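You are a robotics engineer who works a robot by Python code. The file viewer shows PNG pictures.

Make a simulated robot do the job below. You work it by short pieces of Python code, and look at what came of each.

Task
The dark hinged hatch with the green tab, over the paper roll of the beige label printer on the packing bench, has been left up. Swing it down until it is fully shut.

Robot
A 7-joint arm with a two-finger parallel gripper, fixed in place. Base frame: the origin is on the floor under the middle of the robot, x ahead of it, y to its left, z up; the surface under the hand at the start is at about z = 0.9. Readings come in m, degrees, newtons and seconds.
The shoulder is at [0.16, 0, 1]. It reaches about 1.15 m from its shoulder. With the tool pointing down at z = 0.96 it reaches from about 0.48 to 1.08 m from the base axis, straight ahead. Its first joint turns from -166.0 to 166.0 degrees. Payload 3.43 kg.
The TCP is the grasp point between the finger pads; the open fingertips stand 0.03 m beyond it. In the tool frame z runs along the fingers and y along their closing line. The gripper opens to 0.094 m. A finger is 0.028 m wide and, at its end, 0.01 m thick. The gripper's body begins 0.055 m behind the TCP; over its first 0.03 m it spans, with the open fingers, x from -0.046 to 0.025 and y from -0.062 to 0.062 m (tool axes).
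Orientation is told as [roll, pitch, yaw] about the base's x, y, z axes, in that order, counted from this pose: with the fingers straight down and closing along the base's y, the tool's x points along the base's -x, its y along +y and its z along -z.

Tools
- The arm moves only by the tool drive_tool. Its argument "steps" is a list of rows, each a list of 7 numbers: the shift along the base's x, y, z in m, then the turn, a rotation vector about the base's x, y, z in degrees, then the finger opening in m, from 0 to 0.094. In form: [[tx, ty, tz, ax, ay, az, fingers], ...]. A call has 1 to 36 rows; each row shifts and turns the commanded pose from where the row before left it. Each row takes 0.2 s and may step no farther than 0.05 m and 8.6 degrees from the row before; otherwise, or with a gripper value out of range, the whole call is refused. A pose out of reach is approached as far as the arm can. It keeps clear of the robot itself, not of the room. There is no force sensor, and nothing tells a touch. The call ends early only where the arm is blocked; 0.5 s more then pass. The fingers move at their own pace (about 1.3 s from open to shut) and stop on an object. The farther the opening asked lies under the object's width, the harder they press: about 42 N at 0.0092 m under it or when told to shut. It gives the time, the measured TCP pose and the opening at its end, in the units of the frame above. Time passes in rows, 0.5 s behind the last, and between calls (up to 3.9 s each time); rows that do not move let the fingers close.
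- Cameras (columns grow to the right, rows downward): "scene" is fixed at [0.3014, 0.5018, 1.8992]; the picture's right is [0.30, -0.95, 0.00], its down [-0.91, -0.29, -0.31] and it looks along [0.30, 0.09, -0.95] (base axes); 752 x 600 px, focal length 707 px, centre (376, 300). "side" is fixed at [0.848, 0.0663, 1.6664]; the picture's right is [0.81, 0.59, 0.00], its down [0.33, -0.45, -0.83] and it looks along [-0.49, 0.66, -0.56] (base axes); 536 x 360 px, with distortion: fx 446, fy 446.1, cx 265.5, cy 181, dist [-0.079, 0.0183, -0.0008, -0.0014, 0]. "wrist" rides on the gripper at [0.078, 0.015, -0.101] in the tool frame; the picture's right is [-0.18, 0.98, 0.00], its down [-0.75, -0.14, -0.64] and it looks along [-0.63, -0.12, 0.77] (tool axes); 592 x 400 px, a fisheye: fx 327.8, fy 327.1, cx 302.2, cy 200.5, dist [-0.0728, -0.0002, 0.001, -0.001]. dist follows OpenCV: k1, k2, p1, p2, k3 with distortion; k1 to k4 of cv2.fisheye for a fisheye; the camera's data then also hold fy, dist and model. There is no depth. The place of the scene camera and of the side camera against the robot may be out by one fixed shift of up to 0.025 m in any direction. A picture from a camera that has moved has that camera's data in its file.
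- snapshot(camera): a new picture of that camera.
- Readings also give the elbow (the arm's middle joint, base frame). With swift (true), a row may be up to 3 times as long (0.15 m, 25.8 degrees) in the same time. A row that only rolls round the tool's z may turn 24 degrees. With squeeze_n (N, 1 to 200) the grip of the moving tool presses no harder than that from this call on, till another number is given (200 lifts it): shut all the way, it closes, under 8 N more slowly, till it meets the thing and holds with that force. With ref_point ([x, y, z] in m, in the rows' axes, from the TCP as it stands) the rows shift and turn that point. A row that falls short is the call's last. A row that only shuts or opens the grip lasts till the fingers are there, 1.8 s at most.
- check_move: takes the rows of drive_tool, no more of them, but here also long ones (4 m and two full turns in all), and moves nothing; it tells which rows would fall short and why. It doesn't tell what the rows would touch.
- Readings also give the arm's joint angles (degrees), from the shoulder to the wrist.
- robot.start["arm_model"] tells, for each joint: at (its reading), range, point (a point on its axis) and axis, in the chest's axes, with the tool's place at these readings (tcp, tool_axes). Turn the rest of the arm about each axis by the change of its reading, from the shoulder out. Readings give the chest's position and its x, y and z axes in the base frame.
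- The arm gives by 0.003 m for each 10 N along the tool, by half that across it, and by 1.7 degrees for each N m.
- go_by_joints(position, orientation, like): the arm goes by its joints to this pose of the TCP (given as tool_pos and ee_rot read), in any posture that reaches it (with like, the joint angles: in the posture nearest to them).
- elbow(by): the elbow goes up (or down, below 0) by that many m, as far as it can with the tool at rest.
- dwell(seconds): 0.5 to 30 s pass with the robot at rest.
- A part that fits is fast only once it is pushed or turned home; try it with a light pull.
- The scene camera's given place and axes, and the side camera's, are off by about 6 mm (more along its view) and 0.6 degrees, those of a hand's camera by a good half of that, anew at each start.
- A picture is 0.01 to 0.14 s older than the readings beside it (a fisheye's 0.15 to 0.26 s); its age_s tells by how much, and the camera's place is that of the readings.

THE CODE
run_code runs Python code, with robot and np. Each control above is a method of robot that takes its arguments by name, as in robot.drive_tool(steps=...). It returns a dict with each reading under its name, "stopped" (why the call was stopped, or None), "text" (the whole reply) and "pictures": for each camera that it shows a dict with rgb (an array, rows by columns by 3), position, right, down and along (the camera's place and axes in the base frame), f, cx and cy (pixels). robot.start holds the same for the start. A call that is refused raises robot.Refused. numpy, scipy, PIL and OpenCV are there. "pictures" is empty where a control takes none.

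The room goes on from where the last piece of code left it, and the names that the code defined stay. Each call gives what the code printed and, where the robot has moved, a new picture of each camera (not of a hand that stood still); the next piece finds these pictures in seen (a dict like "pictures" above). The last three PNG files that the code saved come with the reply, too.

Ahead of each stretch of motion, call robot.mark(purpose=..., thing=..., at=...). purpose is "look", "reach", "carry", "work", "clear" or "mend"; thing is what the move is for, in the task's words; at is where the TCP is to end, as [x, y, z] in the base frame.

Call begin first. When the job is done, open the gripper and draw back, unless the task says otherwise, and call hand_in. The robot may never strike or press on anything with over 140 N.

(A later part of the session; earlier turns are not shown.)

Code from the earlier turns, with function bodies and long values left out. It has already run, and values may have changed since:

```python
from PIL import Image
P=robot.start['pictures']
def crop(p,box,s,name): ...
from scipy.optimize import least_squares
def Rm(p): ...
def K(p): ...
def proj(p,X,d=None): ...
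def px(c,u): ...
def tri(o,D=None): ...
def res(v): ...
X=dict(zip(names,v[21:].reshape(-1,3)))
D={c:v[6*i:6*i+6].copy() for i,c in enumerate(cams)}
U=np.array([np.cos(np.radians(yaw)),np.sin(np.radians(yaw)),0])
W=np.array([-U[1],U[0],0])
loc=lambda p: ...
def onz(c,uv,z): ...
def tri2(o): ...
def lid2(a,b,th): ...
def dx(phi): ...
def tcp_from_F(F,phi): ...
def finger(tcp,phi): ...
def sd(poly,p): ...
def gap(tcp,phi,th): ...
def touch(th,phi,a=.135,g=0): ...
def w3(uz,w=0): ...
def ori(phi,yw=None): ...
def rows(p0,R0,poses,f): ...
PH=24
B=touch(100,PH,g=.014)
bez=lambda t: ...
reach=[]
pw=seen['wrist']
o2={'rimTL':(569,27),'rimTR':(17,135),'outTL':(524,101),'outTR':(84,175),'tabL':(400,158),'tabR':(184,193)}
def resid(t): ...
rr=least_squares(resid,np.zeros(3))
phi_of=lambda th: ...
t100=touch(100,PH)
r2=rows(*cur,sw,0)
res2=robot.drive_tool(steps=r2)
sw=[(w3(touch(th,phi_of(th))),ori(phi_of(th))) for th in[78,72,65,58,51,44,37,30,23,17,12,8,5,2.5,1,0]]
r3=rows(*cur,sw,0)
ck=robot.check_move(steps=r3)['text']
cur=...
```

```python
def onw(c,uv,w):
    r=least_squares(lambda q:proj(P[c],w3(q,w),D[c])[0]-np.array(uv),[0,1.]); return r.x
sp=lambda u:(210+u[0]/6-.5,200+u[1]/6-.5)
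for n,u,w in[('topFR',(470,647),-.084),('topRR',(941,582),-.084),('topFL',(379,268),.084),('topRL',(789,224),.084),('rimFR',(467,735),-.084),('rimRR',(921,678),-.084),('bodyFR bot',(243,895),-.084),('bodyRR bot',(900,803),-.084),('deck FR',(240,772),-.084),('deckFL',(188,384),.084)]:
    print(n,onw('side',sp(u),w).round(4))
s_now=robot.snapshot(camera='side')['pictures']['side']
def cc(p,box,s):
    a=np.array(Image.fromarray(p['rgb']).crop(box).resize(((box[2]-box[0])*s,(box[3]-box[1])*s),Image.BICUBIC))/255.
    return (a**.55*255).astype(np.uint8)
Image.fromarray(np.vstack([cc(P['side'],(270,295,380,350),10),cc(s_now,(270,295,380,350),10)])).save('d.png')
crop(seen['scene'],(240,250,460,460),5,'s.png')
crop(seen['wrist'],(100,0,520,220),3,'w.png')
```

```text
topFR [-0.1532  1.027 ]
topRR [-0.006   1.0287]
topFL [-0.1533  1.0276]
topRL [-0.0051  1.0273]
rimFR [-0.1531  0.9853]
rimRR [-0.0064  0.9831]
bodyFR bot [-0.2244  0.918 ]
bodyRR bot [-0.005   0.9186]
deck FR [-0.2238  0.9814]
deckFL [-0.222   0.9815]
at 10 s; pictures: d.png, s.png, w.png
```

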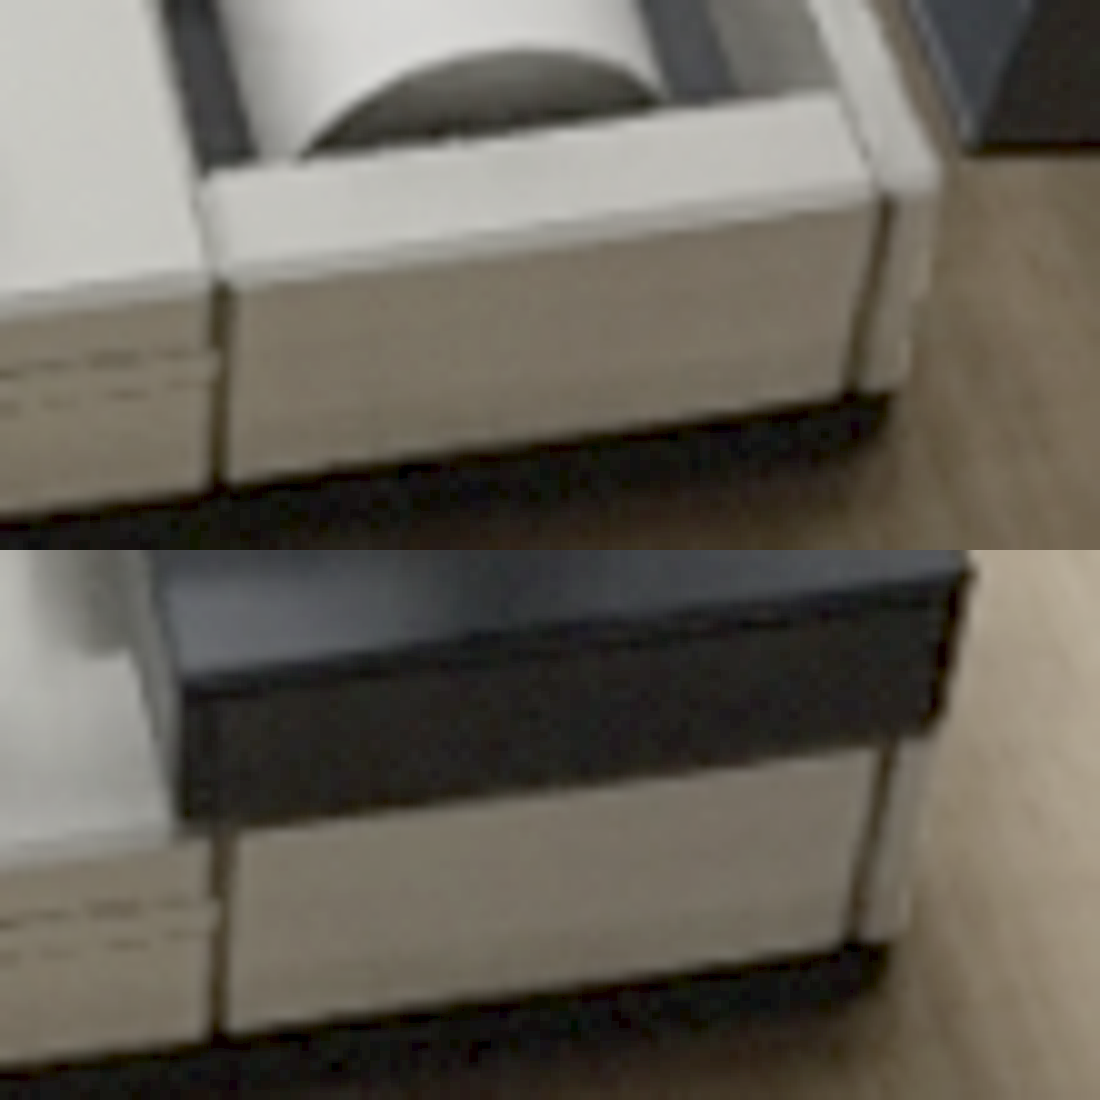

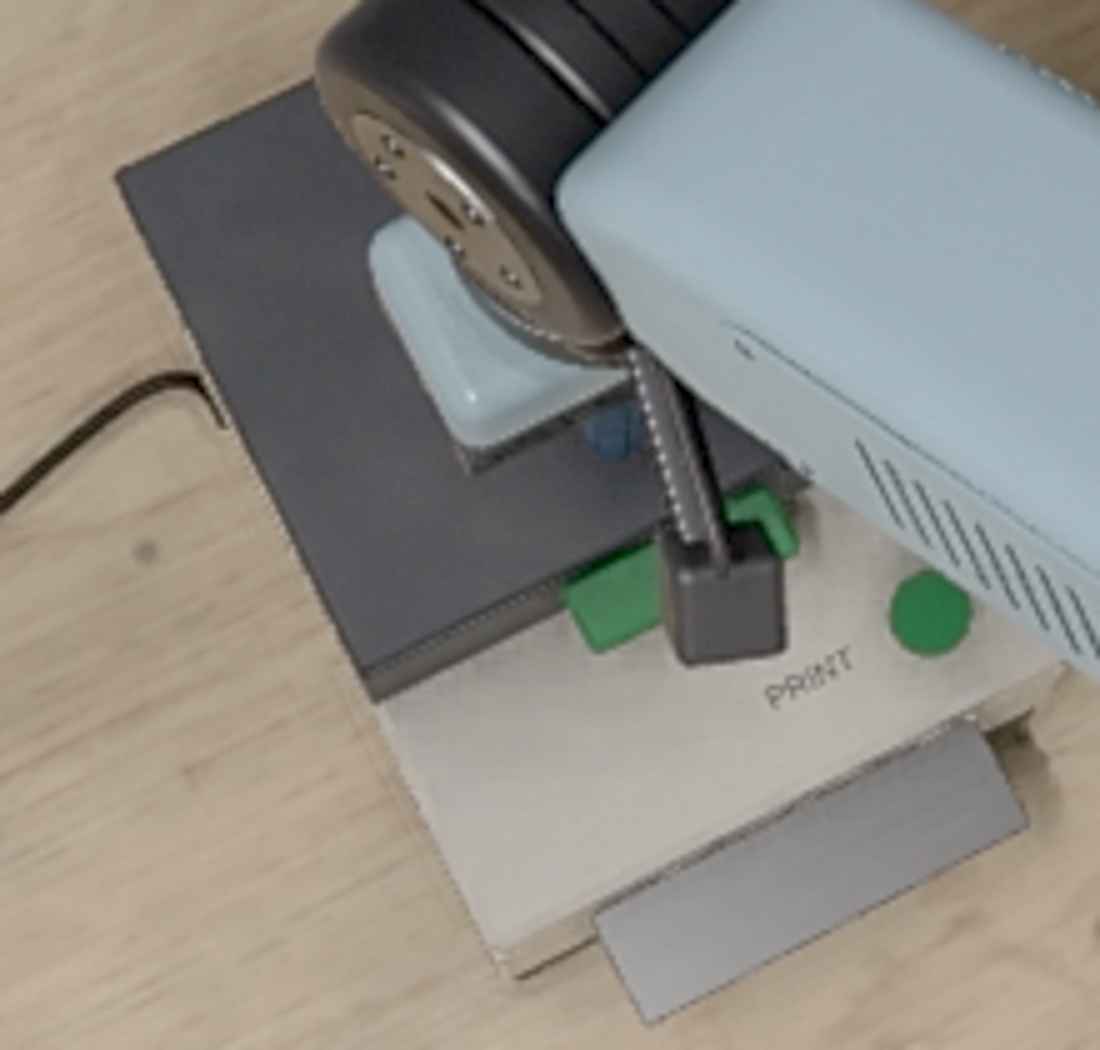

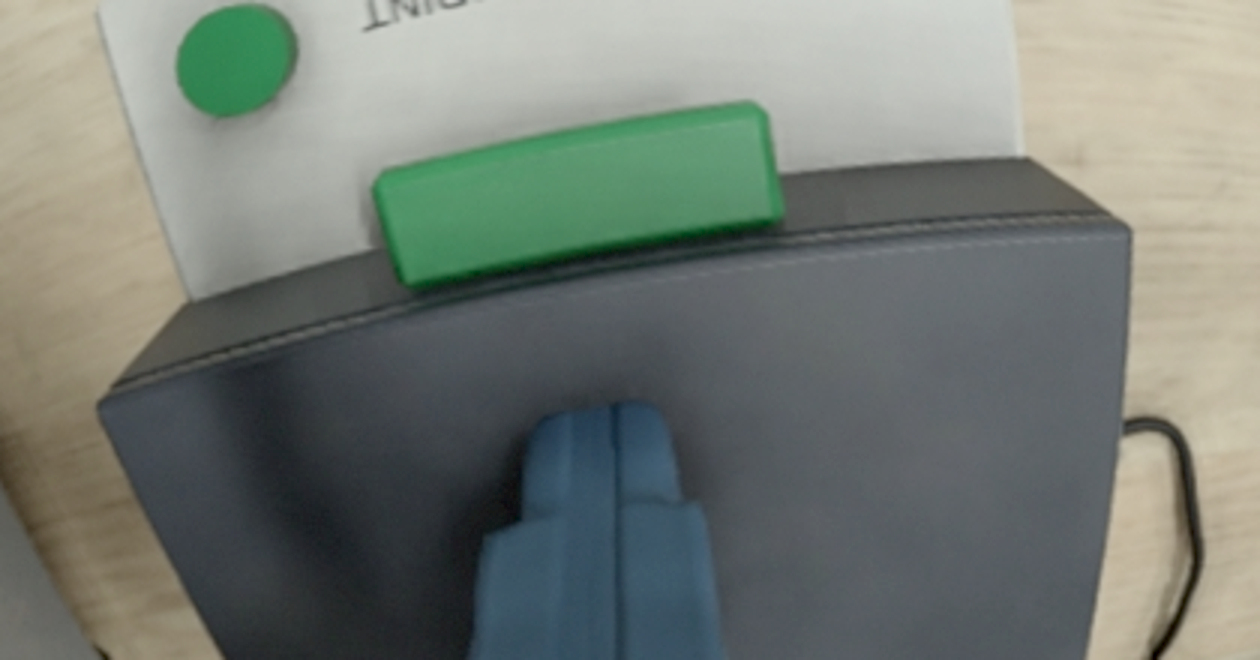

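```python
dz=[.006,.016,.026,.032,.032,.026,.016,.006]; du=[0,0,-.003,-.008,-.012,-.012,-.008,-.003]
fo=[0,.03,.06,.094,.094,.094,.094,.094]
r4=[[float(a*U[0]),float(a*U[1]),z,0,0,0,f] for a,z,f in zip(du,dz,fo)]
end=cur[0]+np.array(r4)[:,:3].sum(0)
robot.mark(purpose='clear',thing='the dark hinged hatch with the green tab',at=[float(a) for a in end])
res4=robot.drive_tool(steps=r4); print(res4['text'],res4['stopped'])
s_end=robot.snapshot(camera='side')['pictures']['side']
Image.fromarray(np.vstack([cc(s_now,(220,230,390,355),5),cc(s_end,(220,230,390,355),5)])).save('d.png')
```

```text
time_s: 12.0
tool_pos: [0.4875, 0.5684, 1.216]
ee_rot: [-0.3, 0.2, 45.3]
gripper_width: 0.0936
joint angles: [-49.9, 20.9, 14.4, 78.7, -5.3, 81.2, 19.0]
elbow: [0.2887, 0.1716, 1.4511]
joints allow a turn about the tool's z of: [160.0, -230.0]
chest position: [0.1606, -0.0001, 0.9974]
chest axes: [[1.0, 0.0, -0.0005], [0.0, 1.0, -0.0001], [0.0005, 0.0001, 1.0]] None
at 12 s; pictures: scene, wrist, side, d.png
```

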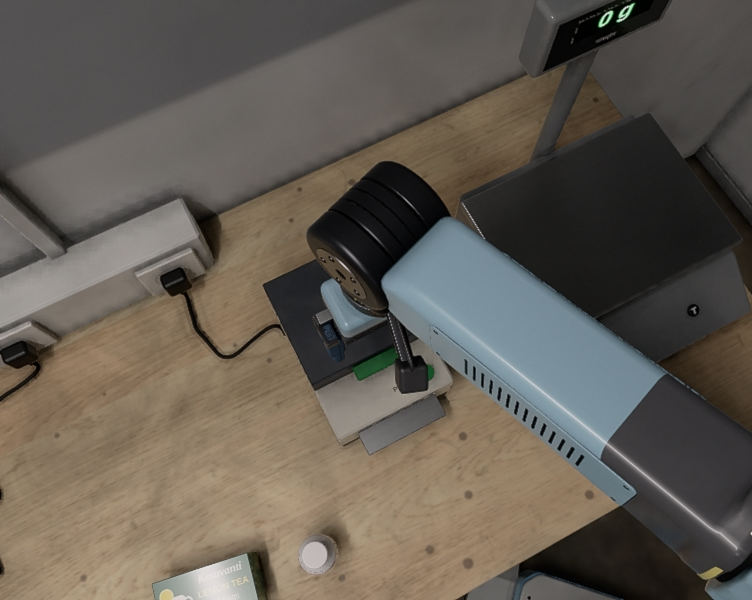

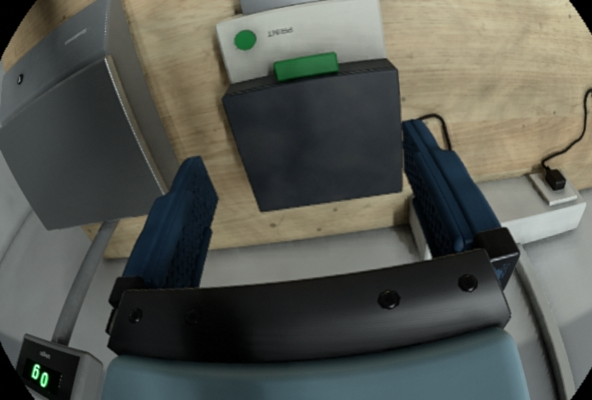

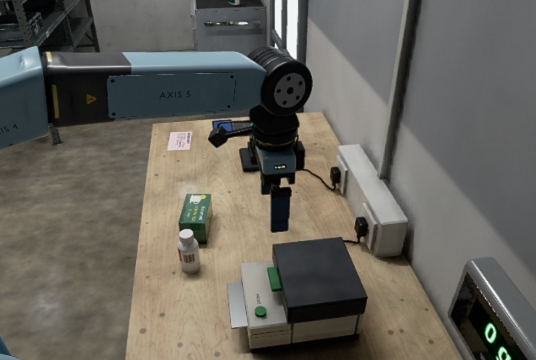

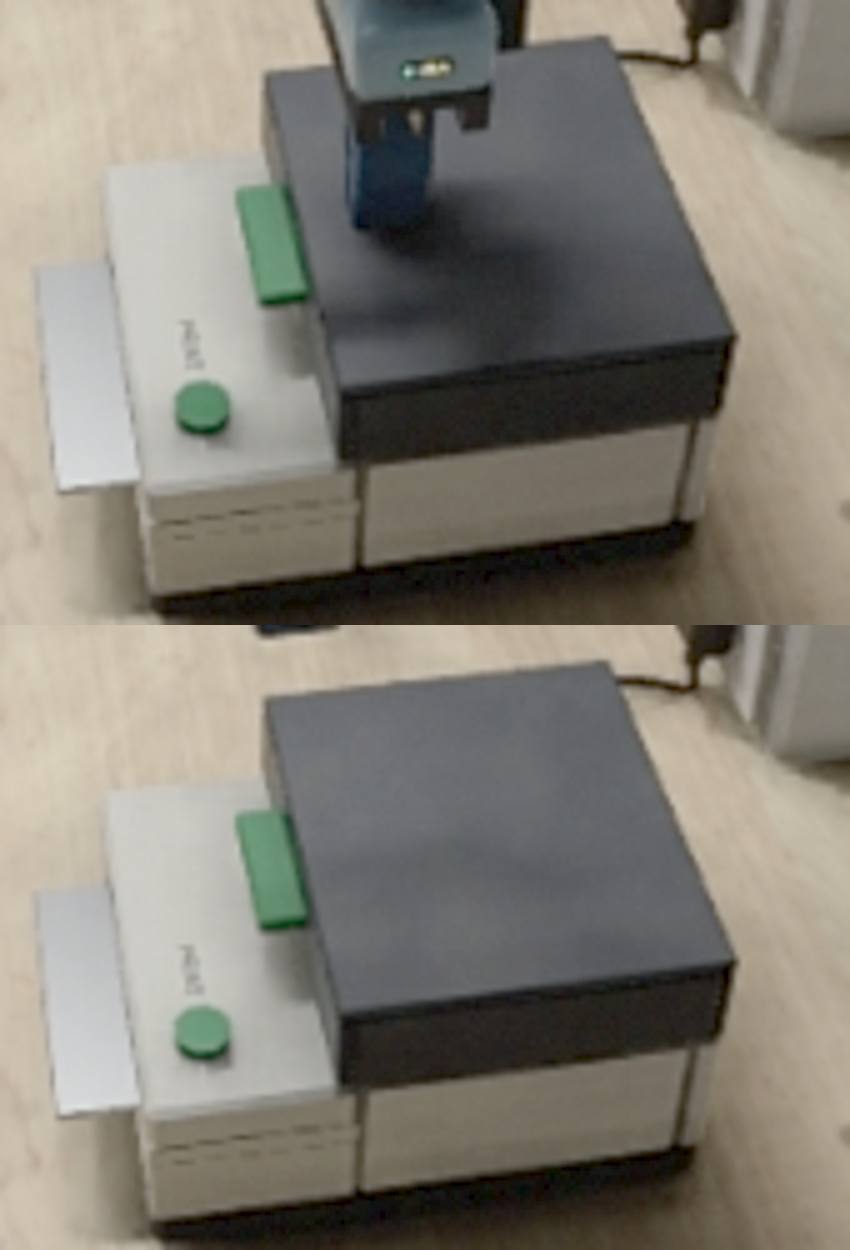

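Request:
hand_in()

```text
Handed in.
```

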